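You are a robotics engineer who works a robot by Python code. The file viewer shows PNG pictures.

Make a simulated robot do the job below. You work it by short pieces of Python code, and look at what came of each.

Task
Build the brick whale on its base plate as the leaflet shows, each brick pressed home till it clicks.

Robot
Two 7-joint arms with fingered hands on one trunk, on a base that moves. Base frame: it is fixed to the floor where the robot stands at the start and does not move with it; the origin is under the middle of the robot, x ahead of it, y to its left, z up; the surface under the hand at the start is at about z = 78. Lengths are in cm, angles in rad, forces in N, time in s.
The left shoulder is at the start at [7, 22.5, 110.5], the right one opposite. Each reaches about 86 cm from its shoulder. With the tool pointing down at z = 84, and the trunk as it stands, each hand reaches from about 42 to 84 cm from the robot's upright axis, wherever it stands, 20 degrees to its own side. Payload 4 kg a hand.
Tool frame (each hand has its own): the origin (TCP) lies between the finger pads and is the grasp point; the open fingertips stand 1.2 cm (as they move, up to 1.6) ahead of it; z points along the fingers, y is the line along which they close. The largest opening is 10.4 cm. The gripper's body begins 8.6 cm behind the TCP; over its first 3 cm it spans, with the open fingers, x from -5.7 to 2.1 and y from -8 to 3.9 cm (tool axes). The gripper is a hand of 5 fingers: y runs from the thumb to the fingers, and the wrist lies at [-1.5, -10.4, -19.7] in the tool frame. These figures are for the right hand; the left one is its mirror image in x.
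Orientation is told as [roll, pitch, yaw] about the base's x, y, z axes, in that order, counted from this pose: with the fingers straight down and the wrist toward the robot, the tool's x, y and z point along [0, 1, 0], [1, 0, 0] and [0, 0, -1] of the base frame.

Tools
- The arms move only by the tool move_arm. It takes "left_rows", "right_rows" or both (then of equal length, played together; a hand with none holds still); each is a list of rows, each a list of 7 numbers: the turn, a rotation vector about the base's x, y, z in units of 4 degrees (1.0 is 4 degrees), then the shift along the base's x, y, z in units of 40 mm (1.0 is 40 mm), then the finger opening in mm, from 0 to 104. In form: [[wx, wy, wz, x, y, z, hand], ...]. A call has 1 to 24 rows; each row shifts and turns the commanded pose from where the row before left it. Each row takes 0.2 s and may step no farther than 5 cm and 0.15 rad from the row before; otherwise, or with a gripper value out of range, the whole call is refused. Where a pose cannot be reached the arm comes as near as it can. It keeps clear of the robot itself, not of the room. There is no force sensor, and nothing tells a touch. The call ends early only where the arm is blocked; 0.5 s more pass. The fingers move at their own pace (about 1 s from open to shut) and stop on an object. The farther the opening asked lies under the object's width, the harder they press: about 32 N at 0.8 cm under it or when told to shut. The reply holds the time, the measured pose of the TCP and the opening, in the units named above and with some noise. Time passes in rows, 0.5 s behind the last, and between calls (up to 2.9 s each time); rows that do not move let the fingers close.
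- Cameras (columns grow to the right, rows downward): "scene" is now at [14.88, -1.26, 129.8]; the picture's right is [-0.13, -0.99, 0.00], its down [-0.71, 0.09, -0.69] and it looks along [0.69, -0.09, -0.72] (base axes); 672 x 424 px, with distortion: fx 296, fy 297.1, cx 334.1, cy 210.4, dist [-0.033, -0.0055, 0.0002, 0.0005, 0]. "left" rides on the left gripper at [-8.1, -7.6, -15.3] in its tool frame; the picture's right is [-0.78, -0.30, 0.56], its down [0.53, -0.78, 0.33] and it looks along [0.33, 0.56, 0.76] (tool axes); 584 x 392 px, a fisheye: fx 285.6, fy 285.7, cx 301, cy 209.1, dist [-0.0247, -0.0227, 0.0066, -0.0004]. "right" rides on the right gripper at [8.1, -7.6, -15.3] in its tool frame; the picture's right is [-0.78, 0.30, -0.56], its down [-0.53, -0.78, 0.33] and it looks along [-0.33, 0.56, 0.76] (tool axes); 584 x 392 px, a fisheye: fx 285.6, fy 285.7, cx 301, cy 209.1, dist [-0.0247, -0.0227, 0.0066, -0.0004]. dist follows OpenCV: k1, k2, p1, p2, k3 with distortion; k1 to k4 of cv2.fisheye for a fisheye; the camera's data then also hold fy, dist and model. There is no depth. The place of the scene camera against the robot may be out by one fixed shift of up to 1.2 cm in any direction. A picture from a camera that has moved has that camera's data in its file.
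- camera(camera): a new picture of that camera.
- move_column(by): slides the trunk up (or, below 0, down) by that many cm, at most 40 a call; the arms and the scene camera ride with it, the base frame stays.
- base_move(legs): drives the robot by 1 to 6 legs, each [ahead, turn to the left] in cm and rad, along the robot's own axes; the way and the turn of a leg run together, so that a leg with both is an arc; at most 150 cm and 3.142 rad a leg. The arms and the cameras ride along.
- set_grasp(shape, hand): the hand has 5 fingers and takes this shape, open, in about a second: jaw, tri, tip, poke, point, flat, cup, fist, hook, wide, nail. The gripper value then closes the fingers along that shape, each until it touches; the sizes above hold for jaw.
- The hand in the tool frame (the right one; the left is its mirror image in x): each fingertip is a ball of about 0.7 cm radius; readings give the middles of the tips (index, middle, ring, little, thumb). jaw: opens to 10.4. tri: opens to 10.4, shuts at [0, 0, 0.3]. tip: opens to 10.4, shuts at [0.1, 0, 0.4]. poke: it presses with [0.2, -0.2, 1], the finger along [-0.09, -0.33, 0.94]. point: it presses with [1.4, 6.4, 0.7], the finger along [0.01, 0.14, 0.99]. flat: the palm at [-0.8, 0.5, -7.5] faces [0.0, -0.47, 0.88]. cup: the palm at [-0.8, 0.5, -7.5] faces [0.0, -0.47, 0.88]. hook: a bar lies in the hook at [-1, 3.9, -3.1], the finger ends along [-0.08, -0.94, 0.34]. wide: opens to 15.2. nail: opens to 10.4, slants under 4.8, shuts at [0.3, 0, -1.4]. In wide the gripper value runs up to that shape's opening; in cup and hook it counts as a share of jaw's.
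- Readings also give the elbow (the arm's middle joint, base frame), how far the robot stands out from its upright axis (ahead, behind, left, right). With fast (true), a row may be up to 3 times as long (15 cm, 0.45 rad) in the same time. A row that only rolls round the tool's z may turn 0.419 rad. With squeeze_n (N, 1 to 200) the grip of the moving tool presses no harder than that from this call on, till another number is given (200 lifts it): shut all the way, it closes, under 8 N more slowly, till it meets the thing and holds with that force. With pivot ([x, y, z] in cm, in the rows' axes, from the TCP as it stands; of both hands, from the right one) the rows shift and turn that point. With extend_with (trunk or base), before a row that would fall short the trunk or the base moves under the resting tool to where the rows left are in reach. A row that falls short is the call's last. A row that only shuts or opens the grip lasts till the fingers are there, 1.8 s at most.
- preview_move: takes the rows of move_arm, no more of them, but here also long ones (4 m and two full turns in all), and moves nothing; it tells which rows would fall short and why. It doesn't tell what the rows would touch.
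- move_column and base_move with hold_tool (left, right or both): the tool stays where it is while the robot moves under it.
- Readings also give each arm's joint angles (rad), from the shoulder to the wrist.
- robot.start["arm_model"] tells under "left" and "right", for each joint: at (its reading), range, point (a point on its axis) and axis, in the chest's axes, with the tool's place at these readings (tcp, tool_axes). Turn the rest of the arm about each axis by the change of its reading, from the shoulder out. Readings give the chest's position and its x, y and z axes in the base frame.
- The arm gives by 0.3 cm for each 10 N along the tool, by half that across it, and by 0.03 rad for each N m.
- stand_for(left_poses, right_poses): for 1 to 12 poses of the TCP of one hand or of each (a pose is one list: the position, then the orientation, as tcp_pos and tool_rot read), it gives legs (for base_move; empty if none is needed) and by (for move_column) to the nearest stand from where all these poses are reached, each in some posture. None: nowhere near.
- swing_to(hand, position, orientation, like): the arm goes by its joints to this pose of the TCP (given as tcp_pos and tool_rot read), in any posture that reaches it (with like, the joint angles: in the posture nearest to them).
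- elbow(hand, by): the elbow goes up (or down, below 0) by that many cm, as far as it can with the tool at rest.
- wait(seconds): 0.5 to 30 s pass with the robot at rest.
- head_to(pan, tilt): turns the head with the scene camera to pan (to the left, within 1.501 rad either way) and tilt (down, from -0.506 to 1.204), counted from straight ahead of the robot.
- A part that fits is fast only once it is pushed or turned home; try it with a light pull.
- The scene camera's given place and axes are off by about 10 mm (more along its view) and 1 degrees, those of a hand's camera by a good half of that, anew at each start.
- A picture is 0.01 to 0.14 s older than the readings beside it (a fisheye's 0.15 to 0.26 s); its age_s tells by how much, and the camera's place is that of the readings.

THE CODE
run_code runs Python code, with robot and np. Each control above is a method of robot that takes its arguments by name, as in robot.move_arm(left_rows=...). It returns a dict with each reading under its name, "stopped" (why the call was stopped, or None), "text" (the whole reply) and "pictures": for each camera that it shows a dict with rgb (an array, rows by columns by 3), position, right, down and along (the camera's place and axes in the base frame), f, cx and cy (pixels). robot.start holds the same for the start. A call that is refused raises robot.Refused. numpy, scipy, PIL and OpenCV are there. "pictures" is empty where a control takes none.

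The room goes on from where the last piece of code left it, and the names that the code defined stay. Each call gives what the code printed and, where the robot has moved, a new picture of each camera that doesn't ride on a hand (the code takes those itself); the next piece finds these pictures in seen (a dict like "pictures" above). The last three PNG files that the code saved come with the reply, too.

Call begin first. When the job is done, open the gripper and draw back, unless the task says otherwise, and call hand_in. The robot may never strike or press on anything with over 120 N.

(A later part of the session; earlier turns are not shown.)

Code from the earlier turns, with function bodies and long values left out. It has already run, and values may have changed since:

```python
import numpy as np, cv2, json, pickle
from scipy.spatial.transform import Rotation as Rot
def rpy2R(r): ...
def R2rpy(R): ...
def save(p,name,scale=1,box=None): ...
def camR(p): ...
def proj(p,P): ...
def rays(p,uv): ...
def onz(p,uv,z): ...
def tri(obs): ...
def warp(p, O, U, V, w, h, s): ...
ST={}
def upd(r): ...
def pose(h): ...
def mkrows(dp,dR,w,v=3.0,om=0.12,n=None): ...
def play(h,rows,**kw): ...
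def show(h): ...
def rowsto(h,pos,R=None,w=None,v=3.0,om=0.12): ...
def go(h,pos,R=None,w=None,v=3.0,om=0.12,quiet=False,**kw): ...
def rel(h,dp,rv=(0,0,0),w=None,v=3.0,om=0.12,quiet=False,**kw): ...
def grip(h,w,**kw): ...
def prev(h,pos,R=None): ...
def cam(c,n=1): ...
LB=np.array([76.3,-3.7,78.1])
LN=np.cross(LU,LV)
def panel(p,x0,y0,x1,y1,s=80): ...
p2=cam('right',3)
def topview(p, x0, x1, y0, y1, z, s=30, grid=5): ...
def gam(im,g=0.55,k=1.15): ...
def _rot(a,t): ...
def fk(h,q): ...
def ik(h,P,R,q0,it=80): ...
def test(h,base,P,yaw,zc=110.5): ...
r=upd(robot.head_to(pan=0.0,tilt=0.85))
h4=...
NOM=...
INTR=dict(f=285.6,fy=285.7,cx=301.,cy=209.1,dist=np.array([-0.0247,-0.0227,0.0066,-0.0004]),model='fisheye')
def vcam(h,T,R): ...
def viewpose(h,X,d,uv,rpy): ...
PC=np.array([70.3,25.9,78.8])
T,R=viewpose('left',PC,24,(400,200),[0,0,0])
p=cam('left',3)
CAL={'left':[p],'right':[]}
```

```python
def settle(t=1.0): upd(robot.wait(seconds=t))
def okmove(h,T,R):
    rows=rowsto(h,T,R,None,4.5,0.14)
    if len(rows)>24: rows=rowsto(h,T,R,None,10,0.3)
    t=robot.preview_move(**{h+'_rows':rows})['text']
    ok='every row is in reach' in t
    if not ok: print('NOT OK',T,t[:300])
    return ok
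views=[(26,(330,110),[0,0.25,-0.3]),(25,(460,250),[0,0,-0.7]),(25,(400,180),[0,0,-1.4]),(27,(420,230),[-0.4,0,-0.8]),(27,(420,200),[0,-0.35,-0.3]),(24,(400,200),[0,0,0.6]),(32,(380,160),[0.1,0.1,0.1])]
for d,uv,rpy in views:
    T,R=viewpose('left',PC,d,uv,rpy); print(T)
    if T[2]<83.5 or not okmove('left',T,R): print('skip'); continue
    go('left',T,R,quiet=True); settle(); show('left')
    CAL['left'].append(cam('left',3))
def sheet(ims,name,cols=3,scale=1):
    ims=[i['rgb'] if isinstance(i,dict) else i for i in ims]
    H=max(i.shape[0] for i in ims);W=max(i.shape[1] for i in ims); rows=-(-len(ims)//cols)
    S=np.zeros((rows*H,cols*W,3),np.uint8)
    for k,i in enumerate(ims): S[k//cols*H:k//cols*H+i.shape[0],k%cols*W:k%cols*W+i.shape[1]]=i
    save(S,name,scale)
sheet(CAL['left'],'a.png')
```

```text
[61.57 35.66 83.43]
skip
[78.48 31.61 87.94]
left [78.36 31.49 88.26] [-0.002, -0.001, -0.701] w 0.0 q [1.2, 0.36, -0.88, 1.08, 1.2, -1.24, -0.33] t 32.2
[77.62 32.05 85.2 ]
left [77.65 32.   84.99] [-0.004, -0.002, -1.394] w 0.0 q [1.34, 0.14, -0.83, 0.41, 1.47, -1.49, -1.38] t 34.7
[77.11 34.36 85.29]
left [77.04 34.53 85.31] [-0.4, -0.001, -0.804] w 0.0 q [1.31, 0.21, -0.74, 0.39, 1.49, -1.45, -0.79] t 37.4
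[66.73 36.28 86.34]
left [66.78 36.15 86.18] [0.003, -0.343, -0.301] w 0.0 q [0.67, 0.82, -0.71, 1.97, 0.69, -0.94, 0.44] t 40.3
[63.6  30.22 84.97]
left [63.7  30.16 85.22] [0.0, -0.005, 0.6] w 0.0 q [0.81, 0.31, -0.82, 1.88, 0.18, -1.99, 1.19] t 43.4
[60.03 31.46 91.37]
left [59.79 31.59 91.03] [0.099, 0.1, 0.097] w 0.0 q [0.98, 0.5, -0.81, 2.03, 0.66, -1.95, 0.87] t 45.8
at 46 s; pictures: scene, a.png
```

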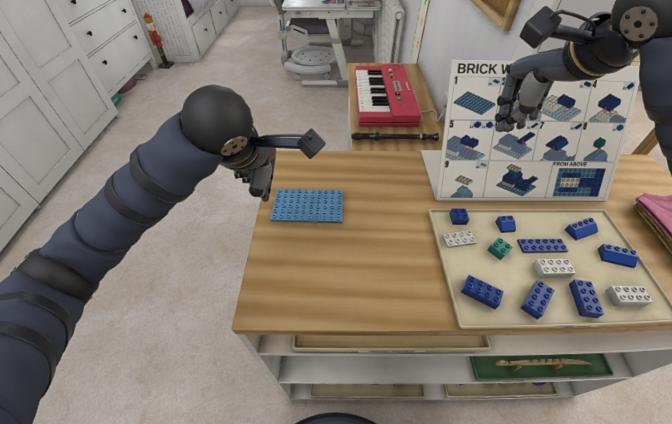

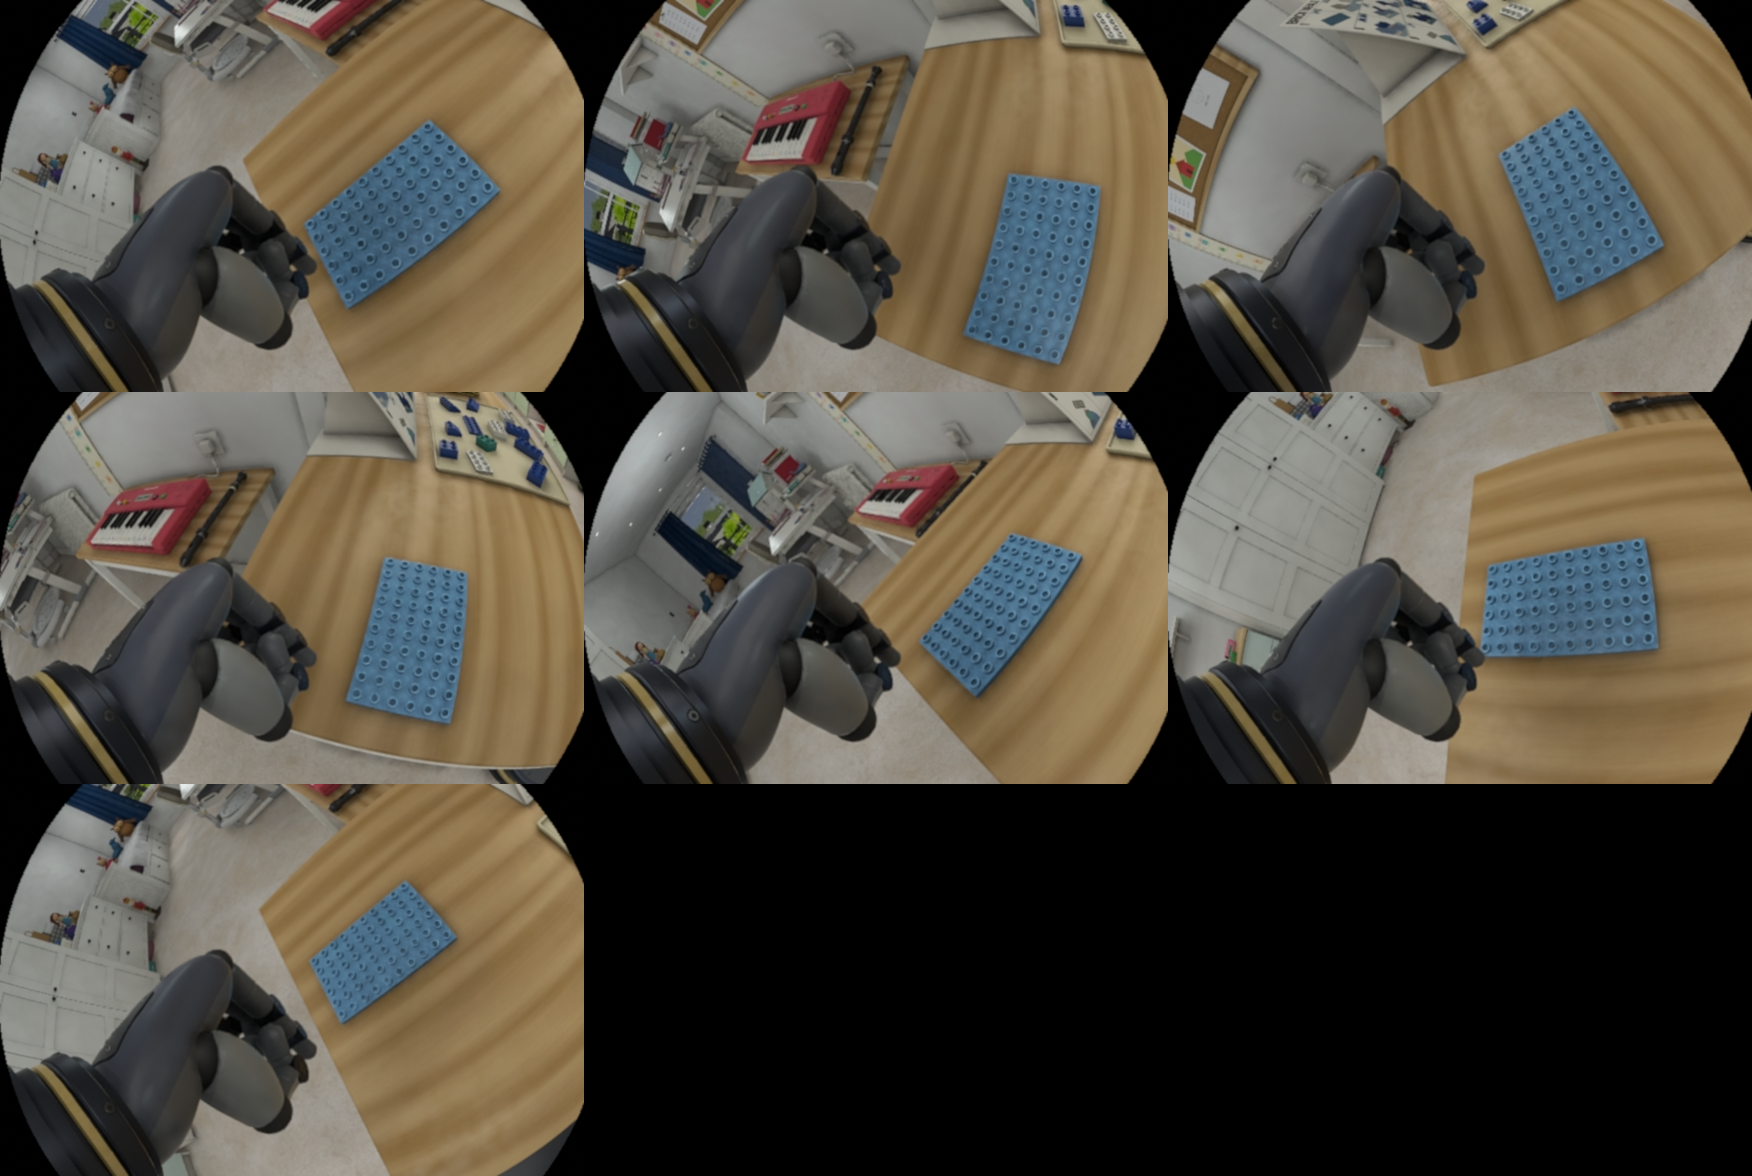

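```python
go('left',[60,52,98],[0,0,0])
upd(robot.set_grasp(shape='tri',hand='right')); print(ST['right_fingertips'],ST['right_width'])
for w in(70,36,0):
    grip('right',w); print(ST['right_fingertips'],ST['right_width'])
go('right',[64,12,96],[0,0,0.2])
views=[(24,(200,200),[0,0,0.11]),(25,(140,250),[0,0,0.8]),(25,(200,180),[0,0,1.68]),(28,(180,230),[0.4,0,0.9]),(27,(180,200),[0,-0.35,0.4]),(25,(200,200),[0,0,-0.5]),(32,(220,160),[-0.1,0.1,0.1]),(29,(270,110),[0,0,0.6])]
for d,uv,rpy in views:
    T,R=viewpose('right',PC,d,uv,rpy); print(T)
    if T[2]<83.5 or not okmove('right',T,R): print('skip'); continue
    go('right',T,R,quiet=True); settle(); show('right')
    CAL['right'].append(cam('right',3))
sheet(CAL['right'],'a.png')
```

```text
left [60.62 51.71 98.17] [0.004, 0.001, 0.002] w 0.0 q [0.97, 1.05, -0.55, 1.9, 1.12, -1.53, 0.43] t 47.9
[[0.79, 5.2, 0.56], [-0.91, 5.54, 0.51], [-2.52, -0.84, -5.25], [-3.52, -0.91, -5.66], [-0.04, -5.45, 0.26]] 9.76
right [ 69.95  -7.47 103.04] [-0.002, 0.004, 0.24] w 6.93 q [1.13, 0.8, -0.55, 1.87, 1.0, -1.79, 0.55] t 49.8
[[0.88, 4.24, 0.43], [-0.86, 4.2, 0.4], [-2.49, -0.75, -5.51], [-3.61, -0.76, -6.18], [-0.04, -4.31, 0.31]] 6.93
right [ 69.95  -7.47 103.04] [-0.002, 0.004, 0.24] w 3.31 q [1.13, 0.8, -0.55, 1.87, 1.0, -1.79, 0.55] t 51.2
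[[0.79, 2.35, 0.46], [-0.9, 2.32, 0.35], [-2.48, -0.71, -5.6], [-3.61, -0.76, -6.18], [0.05, -2.19, 0.25]] 3.31
right [ 69.95  -7.47 103.04] [-0.002, 0.004, 0.24] w 0.0 q [1.13, 0.8, -0.55, 1.87, 1.0, -1.79, 0.55] t 53.1
[[0.87, 0.18, 0.42], [-0.89, 0.19, 0.34], [-2.48, -0.71, -5.6], [-3.61, -0.76, -6.18], [0.05, -0.53, 0.32]] 0.0
right [64.09 12.11 96.1 ] [-0.001, -0.001, 0.196] w 0.0 q [1.24, 0.46, -1.02, 1.99, 0.79, -1.83, 1.12] t 55.4
[68.13 18.13 85.02]
right [68.06 17.96 85.02] [0.005, 0.001, 0.118] w 0.0 q [1.11, 0.3, -1.19, 1.7, 0.54, -1.62, 1.18] t 57.8
[79.19 21.   87.95]
right [79.42 21.15 87.86] [-0.003, 0.002, 0.798] w 0.0 q [1.27, 0.2, -1.09, 1.08, 1.03, -1.14, 0.12] t 60.5
[79.17 22.12 85.25]
right [79.   22.05 85.19] [0.001, -0.001, 1.63] w 0.0 q [1.45, -0.16, -0.92, 0.11, 1.52, -1.33, -1.34] t 63.7
[78.18 17.66 86.14]
right [78.26 17.57 86.35] [0.401, 0.002, 0.901] w 0.0 q [1.25, 0.26, -1.02, 0.86, 1.57, -1.17, -0.23] t 66.6
[67.92 15.09 86.4 ]
right [67.8  15.22 86.45] [0.002, -0.356, 0.398] w 0.0 q [0.96, 0.56, -1.17, 2.02, 0.26, -1.28, 1.06] t 69.5
[63.69 21.01 85.91]
right [63.59 20.93 85.8 ] [-0.003, 0.0, -0.497] w 0.0 q [1.25, 0.07, -1.37, 1.57, 0.63, -2.01, 1.88] t 72.7
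[61.47 18.25 91.45]
right [61.66 18.17 91.39] [-0.1, 0.102, 0.099] w 0.0 q [1.57, 0.29, -1.52, 1.81, 1.03, -1.69, 1.48] t 75.2
[62.39 12.3  82.57]
skip
at 75 s; pictures: scene, a.png
```

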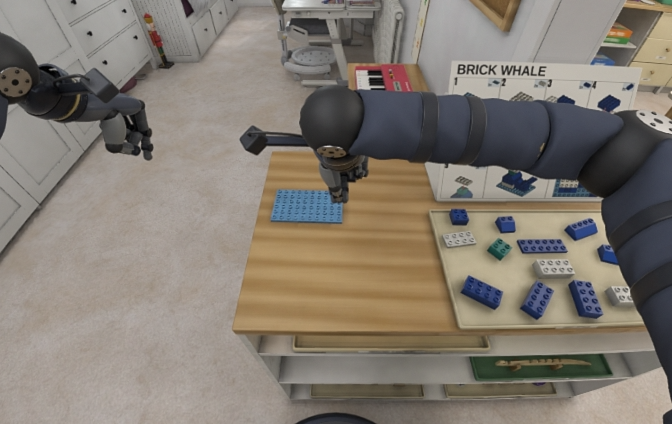

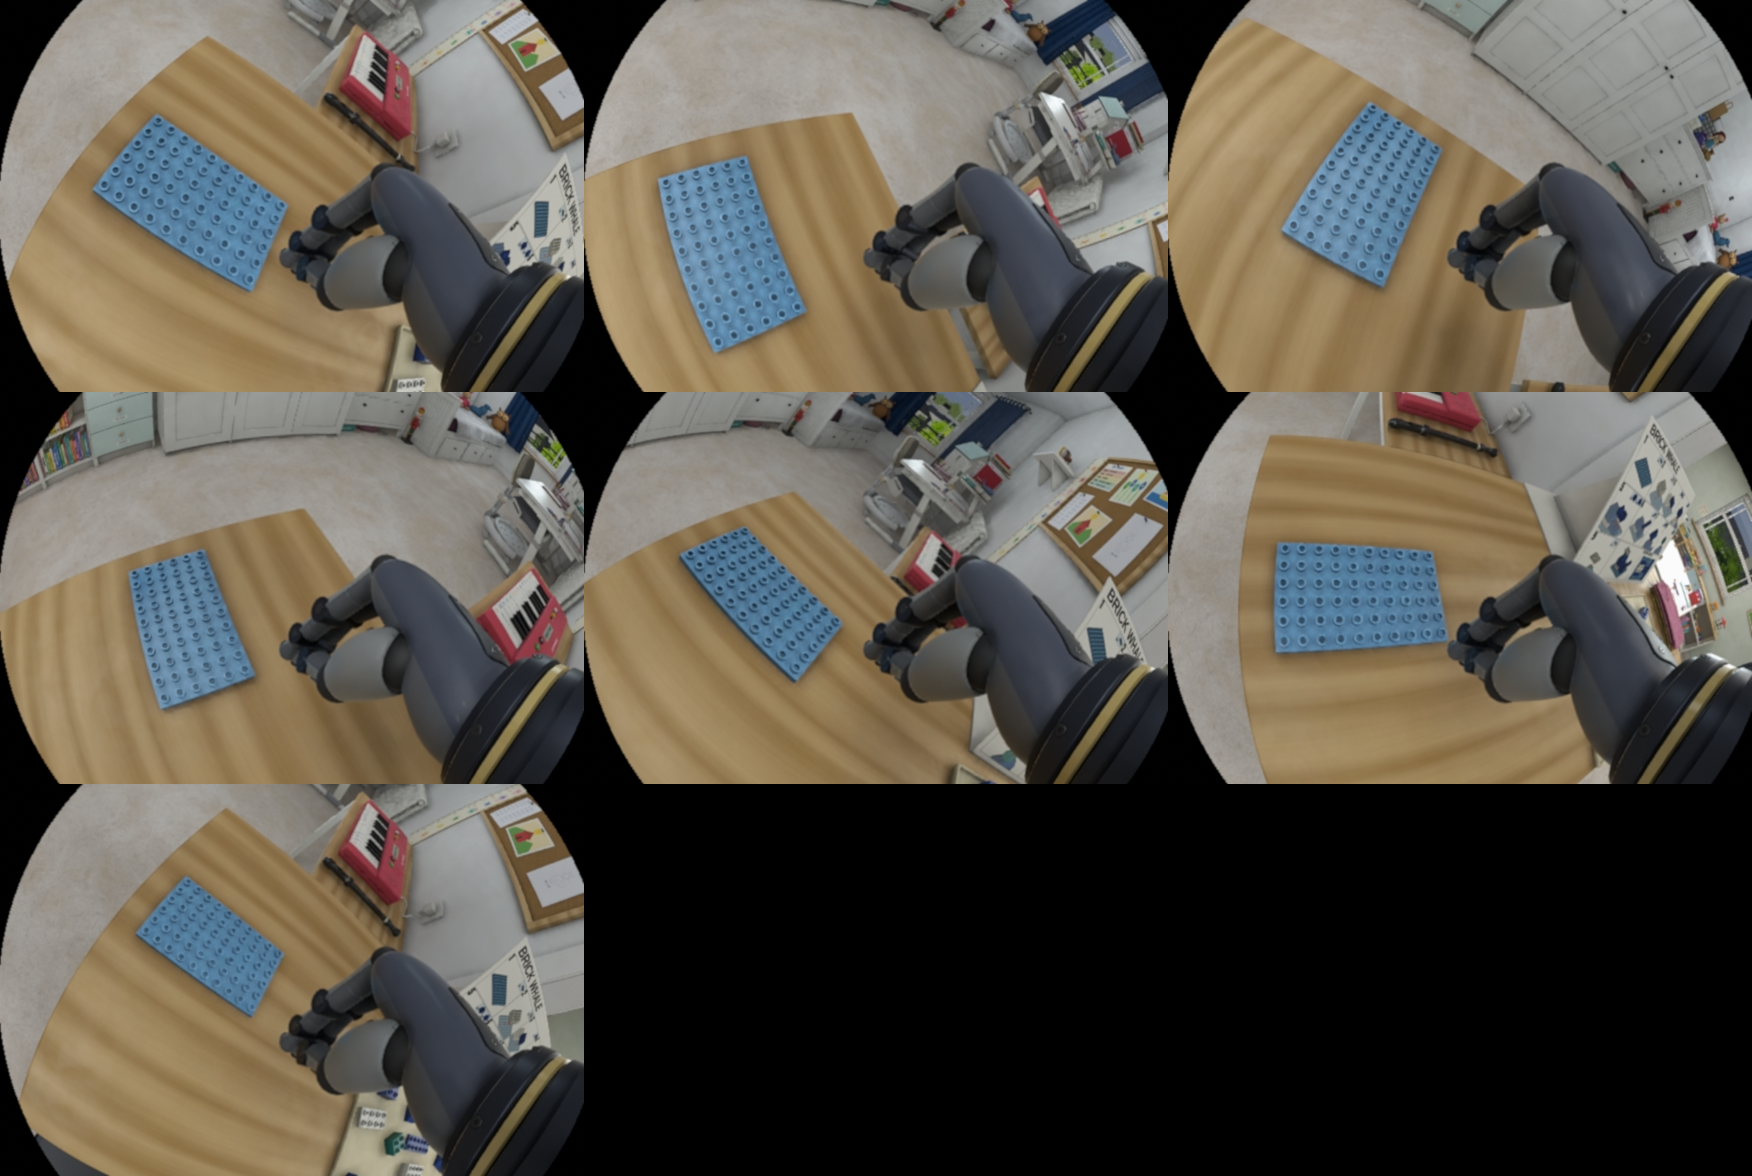

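```python
h5=r'''
from scipy.optimize import least_squares
from scipy.ndimage import gaussian_filter, map_coordinates
def Rz(a): return Rot.from_euler('z',a).as_matrix()
def rv2R(v): return Rot.from_rotvec(v).as_matrix()
def gray(p):
    if 'g' not in p: p['g']=p['rgb'].astype(np.float32).mean(2)
    return p['g']
def stud_template(s=30,r1=0.27,r2=0.45,blur=0.06):
    n=int(0.5*s); u,v=np.meshgrid(np.arange(-n,n+1)/s,np.arange(-n,n+1)/s); r=np.hypot(u,v)
    a=gaussian_filter((r<r1).astype(np.float32),blur*s); ring=gaussian_filter(((r>=r1)&(r<r2)).astype(np.float32),blur*s)
    return (ring/ring.sum()-a/a.sum()).astype(np.float32)
def find_studs(p,P,Rm=np.eye(3),search=0.5,s=30):
    T=stud_template(s); n=T.shape[0]//2; m=n+int(search*s); g=gray(p)
    u,v=np.meshgrid(np.arange(-m,m+1)/s,np.arange(-m,m+1)/s); D=u.reshape(-1,1)*Rm[:,0]+v.reshape(-1,1)*Rm[:,1]
    out=[];sc=[]
    for X in P:
        mp=proj(p,X+D).reshape(u.shape+(2,)).astype(np.float32)
        pa=cv2.remap(g,mp[...,0],mp[...,1],cv2.INTER_CUBIC)
        c=cv2.matchTemplate(pa,T,cv2.TM_CCORR)/(pa.mean()+1)
        j,i=np.unravel_index(c.argmax(),c.shape)
        if 0<i<c.shape[1]-1 and 0<j<c.shape[0]-1:
            di=0.5*(c[j,i-1]-c[j,i+1])/(c[j,i-1]-2*c[j,i]+c[j,i+1]); dj=0.5*(c[j-1,i]-c[j+1,i])/(c[j-1,i]-2*c[j,i]+c[j+1,i]); q=c[j,i]
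        else: di=dj=0;q=0
        k=m-n
        out.append(proj(p,X+(i+di-k)/s*Rm[:,0]+(j+dj-k)/s*Rm[:,1])[0]); sc.append(q)
    return np.array(out),np.array(sc)
def setcam(p,pos,Rc):
    q=dict(p); q['position']=pos; q['right']=Rc[:,0]; q['down']=Rc[:,1]; q['along']=Rc[:,2]; return q
def corr(p,c):
    # c: shift (cam axes), rotvec (cam axes)
    Rc=camR(p); return setcam(p,np.array(p['position'])+Rc@c[:3],Rc@rv2R(c[3:6]))
'''
open('h5.py','w').write(h5); exec(h5)
# plate frame: X along i (to the robot's right), Y along j (away), origin in the middle, z at stud tops
IJ=np.array([(i,j) for i in range(10) for j in range(6)])
def studsW(pl,pitch=1.6):
    L=np.c_[(IJ[:,0]-4.5)*pitch,(IJ[:,1]-2.5)*pitch,np.zeros(60)]
    return L@Rz(pl[3]-np.pi/2).T+pl[:3]
pl=np.array([69.97,26.7,78.7,0.112])
OBS=[]
for h in('left','right'):
    for p in CAL[h]:
        # coarse shift from the blue blob
        im=topview(p,60,80,14,38,78.5,10,0).astype(int); m=(im[...,2]-im[...,0]>25)
        ys,xs=np.nonzero(m); c=np.array([80-ys.mean()/10,38-xs.mean()/10])
        pl0=np.r_[c,78.8,0.112]
        uv,sc=find_studs(p,studsW(pl0),search=0.6)
        def f(x): 
            L=np.c_[(IJ[:,0]-4.5)*1.6,(IJ[:,1]-2.5)*1.6,np.zeros(60)]
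            return (proj(p,L@(rv2R(x[3:])@Rz(0.112-np.pi/2)).T+x[:3])-uv)[sc>0.03].ravel()
        s=least_squares(f,np.r_[pl0[:3],0,0,0],loss='soft_l1',f_scale=0.3)
        L=np.c_[(IJ[:,0]-4.5)*1.6,(IJ[:,1]-2.5)*1.6,np.zeros(60)]
        Rm=rv2R(s.x[3:])@Rz(0.112-np.pi/2)
        uv,sc=find_studs(p,L@Rm.T+s.x[:3],Rm,search=0.3)
        s=least_squares(f,s.x,loss='soft_l1',f_scale=0.3)
        print(h,c,s.x[:3],np.round(s.x[3:],3).tolist(),'rms',np.sqrt(np.mean(s.fun**2)).round(3),(sc>0.03).sum(),np.median(sc).round(3))
        OBS.append((h,p,uv,sc>0.03))
```

```text
left [69.96 26.66] [70.19 26.73 78.62] [-0.003, -0.006, -0.004] rms 0.124 60 0.271
left [70.46 26.83] [70.5  26.8  78.69] [-0.005, -0.003, -0.004] rms 0.086 60 0.267
left [70.43 27.04] [70.48 26.8  78.65] [-0.002, -0.001, -0.007] rms 0.117 60 0.277
left [70.27 27.  ] [70.25 26.7  78.49] [-0.002, -0.004, -0.005] rms 0.101 60 0.249
left [70.06 26.72] [70.44 26.65 78.66] [-0.0, -0.004, -0.008] rms 0.111 60 0.278
left [70.   26.45] [70.14 26.63 78.65] [0.002, -0.005, -0.006] rms 0.158 60 0.28
left [69.96 26.65] [70.2  26.75 78.77] [-0.004, -0.004, -0.007] rms 0.184 60 0.167
right [70.06 26.19] [70.37 26.21 78.48] [-0.001, -0.002, 0.0] rms 0.125 60 0.254
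right [70.38 26.23] [70.44 26.35 78.44] [0.005, 0.004, -0.0] rms 0.104 60 0.251
right [70.55 26.41] [70.53 26.74 78.55] [-0.004, 0.004, 0.003] rms 0.102 60 0.259
right [70.4  26.38] [70.37 26.66 78.62] [-0.002, -0.006, 0.002] rms 0.137 60 0.212
right [70.19 26.18] [70.7  26.41 78.53] [0.002, -0.001, 0.005] rms 0.106 60 0.276
right [69.99 26.46] [70.23 26.31 78.5 ] [0.0, -0.002, 0.003] rms 0.105 60 0.262
right [69.85 26.19] [70.29 26.15 78.44] [0.004, -0.003, 0.003] rms 0.157 60 0.164
at 75 s; pictures: none, as the robot has not moved
```

```python
def fcal(x,perview=False):
    res=[]
    for k,(h,p,uv,ok) in enumerate(OBS):
        c=x[5:11] if h=='left' else x[11:17]
        q=corr(p,c)
        d=x[17+6*k:23+6*k]
        T=np.array(p['st'][h+'_tcp_pos'])
        dR=rv2R(d[3:])
        q=setcam(q,T+dR@(q['position']-T)+d[:3],dR@camR(q))
        res.append((proj(q,studsW(x[:4],x[4]))-uv)[ok].ravel()/0.15)
        res.append(np.r_[d[:3]/0.06,d[3:]/0.002])
    return np.concatenate(res)
x0=np.r_[70.3,26.5,78.6,0.11,1.6,np.zeros(12+6*len(OBS))]
s=least_squares(fcal,x0,x_scale='jac')
np.set_printoptions(precision=4)
x=s.x; print(x[:5]); print(x[5:11]); print(x[11:17]); print(x[17:].reshape(-1,6))
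cov=np.linalg.inv(s.jac.T@s.jac); print(np.sqrt(np.diag(cov))[:17])
for h,p,uv,ok in OBS:
    T,R=np.array(p['st'][h+'_tcp_pos']),rpy2R(p['st'][h+'_tool_rot'])
    print(h,R.T@(p['position']-T),Rot.from_matrix(NOM[h]['R'].T@R.T@camR(p)).as_rotvec())
```

```text
[70.308  26.5514 79.2404  0.1152  1.5991]
[-0.1349 -0.5542 -0.4674 -0.0085 -0.002  -0.0047]
[ 0.1746 -0.3805 -0.6763 -0.0004  0.0004 -0.0019]
[[ 0.0344  0.0415  0.05    0.0018  0.0012 -0.0018]
 [-0.0951  0.0093 -0.0622  0.0008  0.0006 -0.0018]
 [ 0.0159 -0.0812 -0.0047 -0.0019  0.0011  0.001 ]
 [-0.0286 -0.0566  0.0806 -0.0034  0.0007  0.0016]
 [ 0.0037  0.0657 -0.0076  0.0005 -0.0003  0.0018]
 [-0.035   0.0509  0.0129 -0.0008  0.0012  0.0002]
 [-0.0438 -0.028  -0.0421  0.001   0.0007  0.0002]
 [ 0.0358  0.0647  0.0026  0.0016  0.0007  0.0016]
 [ 0.0945  0.088   0.0679 -0.0013 -0.0016  0.0025]
 [ 0.0339 -0.1498 -0.0439  0.0032 -0.0017 -0.001 ]
 [-0.0412 -0.0635 -0.179   0.0009  0.0033 -0.0002]
 [-0.0161  0.0225  0.0356 -0.      0.0004 -0.0018]
 [-0.0069 -0.0204 -0.0006  0.0004  0.0006 -0.0005]
 [ 0.0484  0.057   0.0905 -0.0005  0.0006 -0.0002]]
[0.0281 0.0279 0.0838 0.0025 0.0062 0.0711 0.0526 0.1103 0.0016 0.0013 0.002  0.0721 0.0524 0.1116 0.0016 0.0013 0.002 ]
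left [ -8.2238  -7.6514 -15.2407] [ 0.0001 -0.0005  0.0005]
left [ -8.0673  -7.4912 -15.3114] [-0.0017 -0.0003  0.0004]
left [ -8.1104  -7.7363 -15.2032] [ 0.0019 -0.0009  0.0032]
left [ -8.1236  -7.585  -15.2369] [-0.0025 -0.0017  0.0036]
left [ -8.0804  -7.6151 -15.3161] [ 0.0031 -0.0028  0.0028]
left [ -8.1709  -7.5858 -15.2481] [ 0.0004 -0.0031  0.0025]
left [ -8.183   -7.4174 -15.4669] [-0.0016 -0.0013  0.0015]
right [  8.1924  -7.7435 -15.2015] [-0.0027  0.0025 -0.0008]
right [  8.2706  -7.8883 -15.2391] [-0.0018  0.0007  0.0012]
right [  8.1941  -7.6641 -15.4095] [-0.0001 -0.0004 -0.0038]
right [  8.2084  -7.6731 -15.283 ] [-0.      0.0004 -0.0022]
right [  8.1003  -7.8153 -15.2339] [-0.0003  0.0026 -0.0011]
right [  8.2189  -7.6455 -15.2347] [-0.0015  0.0014 -0.0004]
right [  8.1433  -7.9113 -15.1169] [-0.0018  0.0026  0.0004]
at 75 s; pictures: none, as the robot has not moved
```

```python
def fcal2(x,mode):
    res=[]
    for k,(h,p,uv,ok) in enumerate(OBS):
        c=x[5:11] if h=='left' else x[11:17]
        T=np.array(p['st'][h+'_tcp_pos']); R=rpy2R(p['st'][h+'_tool_rot'])
        if mode==1: p=setcam(p,T+R@NOM[h]['t'],R@NOM[h]['R'])
        if mode==2: p=setcam(p,T+camR(p)@NOM[h]['R'].T@NOM[h]['t'],camR(p))
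        if mode==3: p=setcam(p,p['position'],R@NOM[h]['R'])
        if mode==4:
            Rc=rv2R(Rot.from_matrix(R@NOM[h]['R']@camR(p).T).as_rotvec()/2)@camR(p)
            p=setcam(p,(p['position']+T+R@NOM[h]['t'])/2,Rc)
        q=corr(p,c)
        d=x[17+6*k:23+6*k]
        dR=rv2R(d[3:])
        q=setcam(q,T+dR@(q['position']-T)+d[:3],dR@camR(q))
        res.append((proj(q,studsW(x[:4],1.6))-uv)[ok].ravel()/0.15)
        res.append(np.r_[d[:3]/0.06,d[3:]/0.002])
    res.append([x[4]-1.6])
    return np.concatenate(res)
SOL={}
for mode in range(5):
    s=least_squares(fcal2,x,x_scale='jac',args=(mode,)); SOL[mode]=s.x
    d=s.x[17:].reshape(-1,6); print(mode,round(s.cost,1),s.x[:4],s.x[5:11],s.x[11:17],d.std(0))
p=CAL['right'][4]; save(p,'a.png',7,(85,125,275,300))
```

```text
0 626.2 [70.3077 26.5518 79.2391  0.1152] [-0.1395 -0.5534 -0.4802 -0.0085 -0.002  -0.0047] [ 0.1794 -0.3795 -0.6893 -0.0004  0.0004 -0.0019] [0.0463 0.0667 0.0669 0.0016 0.0012 0.0014]
1 620.5 [70.3139 26.5551 79.2389  0.1127] [-0.1265 -0.5599 -0.4648 -0.0069 -0.0029 -0.0008] [ 0.0115 -0.3071 -0.7753 -0.0031  0.0026 -0.0011] [0.0523 0.0524 0.0608 0.0013 0.0013 0.0012]
2 622.3 [70.3122 26.5545 79.2414  0.1118] [-0.1743 -0.5577 -0.4627 -0.0066 -0.0009 -0.0023] [ 0.033  -0.2881 -0.786  -0.0023  0.0015  0.0005] [0.0523 0.0516 0.0626 0.0016 0.0011 0.0014]
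3 624.5 [70.3291 26.553  79.1955  0.1154] [-0.1204 -0.5453 -0.4398 -0.0086 -0.0037 -0.0028] [ 0.1685 -0.3721 -0.6456 -0.0015  0.0017 -0.0031] [0.0502 0.0636 0.0673 0.0011 0.0015 0.0012]
4 613.1 [70.3108 26.5534 79.2394  0.114 ] [-0.1332 -0.5568 -0.4728 -0.0077 -0.0025 -0.0028] [ 0.0957 -0.3435 -0.7326 -0.0017  0.0015 -0.0015] [0.0291 0.0488 0.0544 0.0013 0.0012 0.001 ]
at 75 s; pictures: a.png
```

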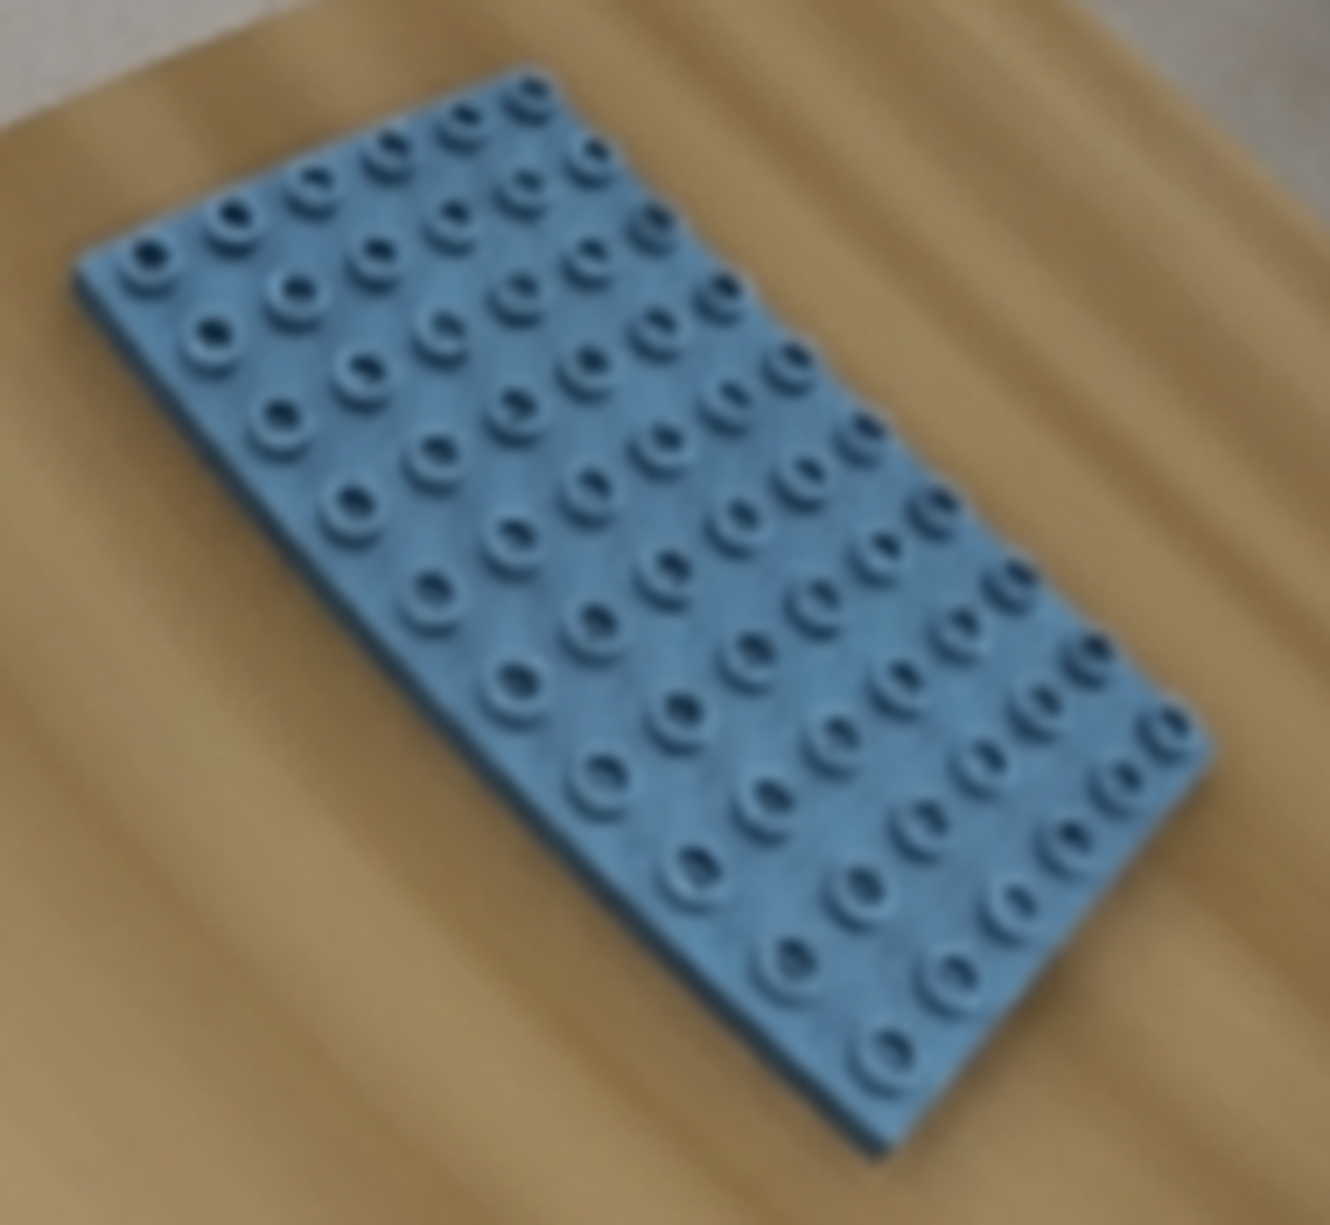

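```python
CC={'left':SOL[4][5:11].copy(),'right':SOL[4][11:17].copy()}; PL=SOL[4][:4].copy()
h6=r'''
def fix(p):
    # calibrated camera pose; also gives the mean tool pose p['T'],p['R']
    h=p['cam']; raw=p.get('raw',p)
    T=np.array(raw['st'][h+'_tcp_pos']); R=rpy2R(raw['st'][h+'_tool_rot'])
    Rc=rv2R(Rot.from_matrix(R@NOM[h]['R']@camR(raw).T).as_rotvec()/2)@camR(raw)
    pos=(raw['position']+T+R@NOM[h]['t'])/2
    q=corr(setcam(raw,pos,Rc),CC[h]); q['raw']=raw
    q['R']=Rc@NOM[h]['R'].T; q['T']=pos-q['R']@NOM[h]['t']
    return q
def shot(h,n=3): return fix(cam(h,n))
def settle(t=1.0): upd(robot.wait(seconds=t))
'''
open('h6.py','w').write(h6); exec(h6)
go('right',[60,5,95],[0,0,0.2])
TV=[]
views=[([63,-12,80],27,(190,190),[0,0,0.1]),([64,-12,80],28,(190,200),[0,0,1.0]),([60,-22,80],28,(190,190),[0,0,0.1]),([62,-34,80],28,(190,190),[0,0,0.0]),([62,-33,80],28,(190,200),[0,0,0.8]),([62,-24,80],32,(190,200),[0,-0.5,0.4])]
for X,d,uv,rpy in views:
    T,R=viewpose('right',X,d,uv,rpy); print(T,(T-LB)@LN)
    if T[2]<85 or (T-LB)@LN<5 or not okmove('right',T,R): print('skip'); continue
    go('right',T,R,quiet=True); settle(); show('right')
    TV.append(shot('right'))
sheet(TV,'a.png')
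save(topview(TV[2],44,80,-48,0,80.3,32),'b.png')
```

```text
right [59.69  5.1  95.1 ] [-0.001, -0.002, 0.199] w 0.0 q [1.56, 0.82, -1.42, 2.25, 1.02, -1.55, 1.35] t 76.7
[ 59.3207 -21.1365  88.7921] 21.930699947727895
right [ 59.49 -21.67  88.76] [0.0, 0.001, 0.104] w 0.0 q [1.31, 1.66, -1.42, 2.24, 1.09, -0.96, 0.77] t 79.8
[ 68.5932 -20.0647  90.043 ] 14.689100776396932
right [ 68.83 -19.57  89.98] [0.002, 0.001, 0.992] w 0.0 q [1.32, 1.32, -1.31, 1.61, 1.9, -1.05, -0.68] t 83.0
[ 55.8744 -31.2044  89.6844] 26.449389011624515
right [ 55.79 -31.22  89.79] [0.0, 0.004, 0.106] w 0.0 q [1.3, 1.93, -1.43, 2.14, 1.38, -0.81, 0.34] t 86.1
[ 56.9761 -42.7466  89.6844] 26.844477508895757
right [ 56.87 -42.77  89.81] [-0.002, -0.002, -0.002] w 0.0 q [1.31, 1.95, -1.44, 1.82, 1.62, -0.79, 0.01] t 88.3
[ 64.8994 -41.8164  90.043 ] 20.277378277072362
right [ 64.96 -41.78  89.86] [0.0, -0.003, 0.803] w 0.0 q [1.41, 1.53, -1.44, 1.19, 2.15, -1.22, -1.12] t 91.1
[ 54.3212 -36.1926  89.1118] 28.019297094681686
right [ 54.31 -36.27  88.9 ] [-0.002, -0.498, 0.399] w 0.0 q [1.65, 2.18, -1.89, 1.94, 2.5, -0.5, -1.23] t 93.7
at 94 s; pictures: scene, a.png, b.png
```

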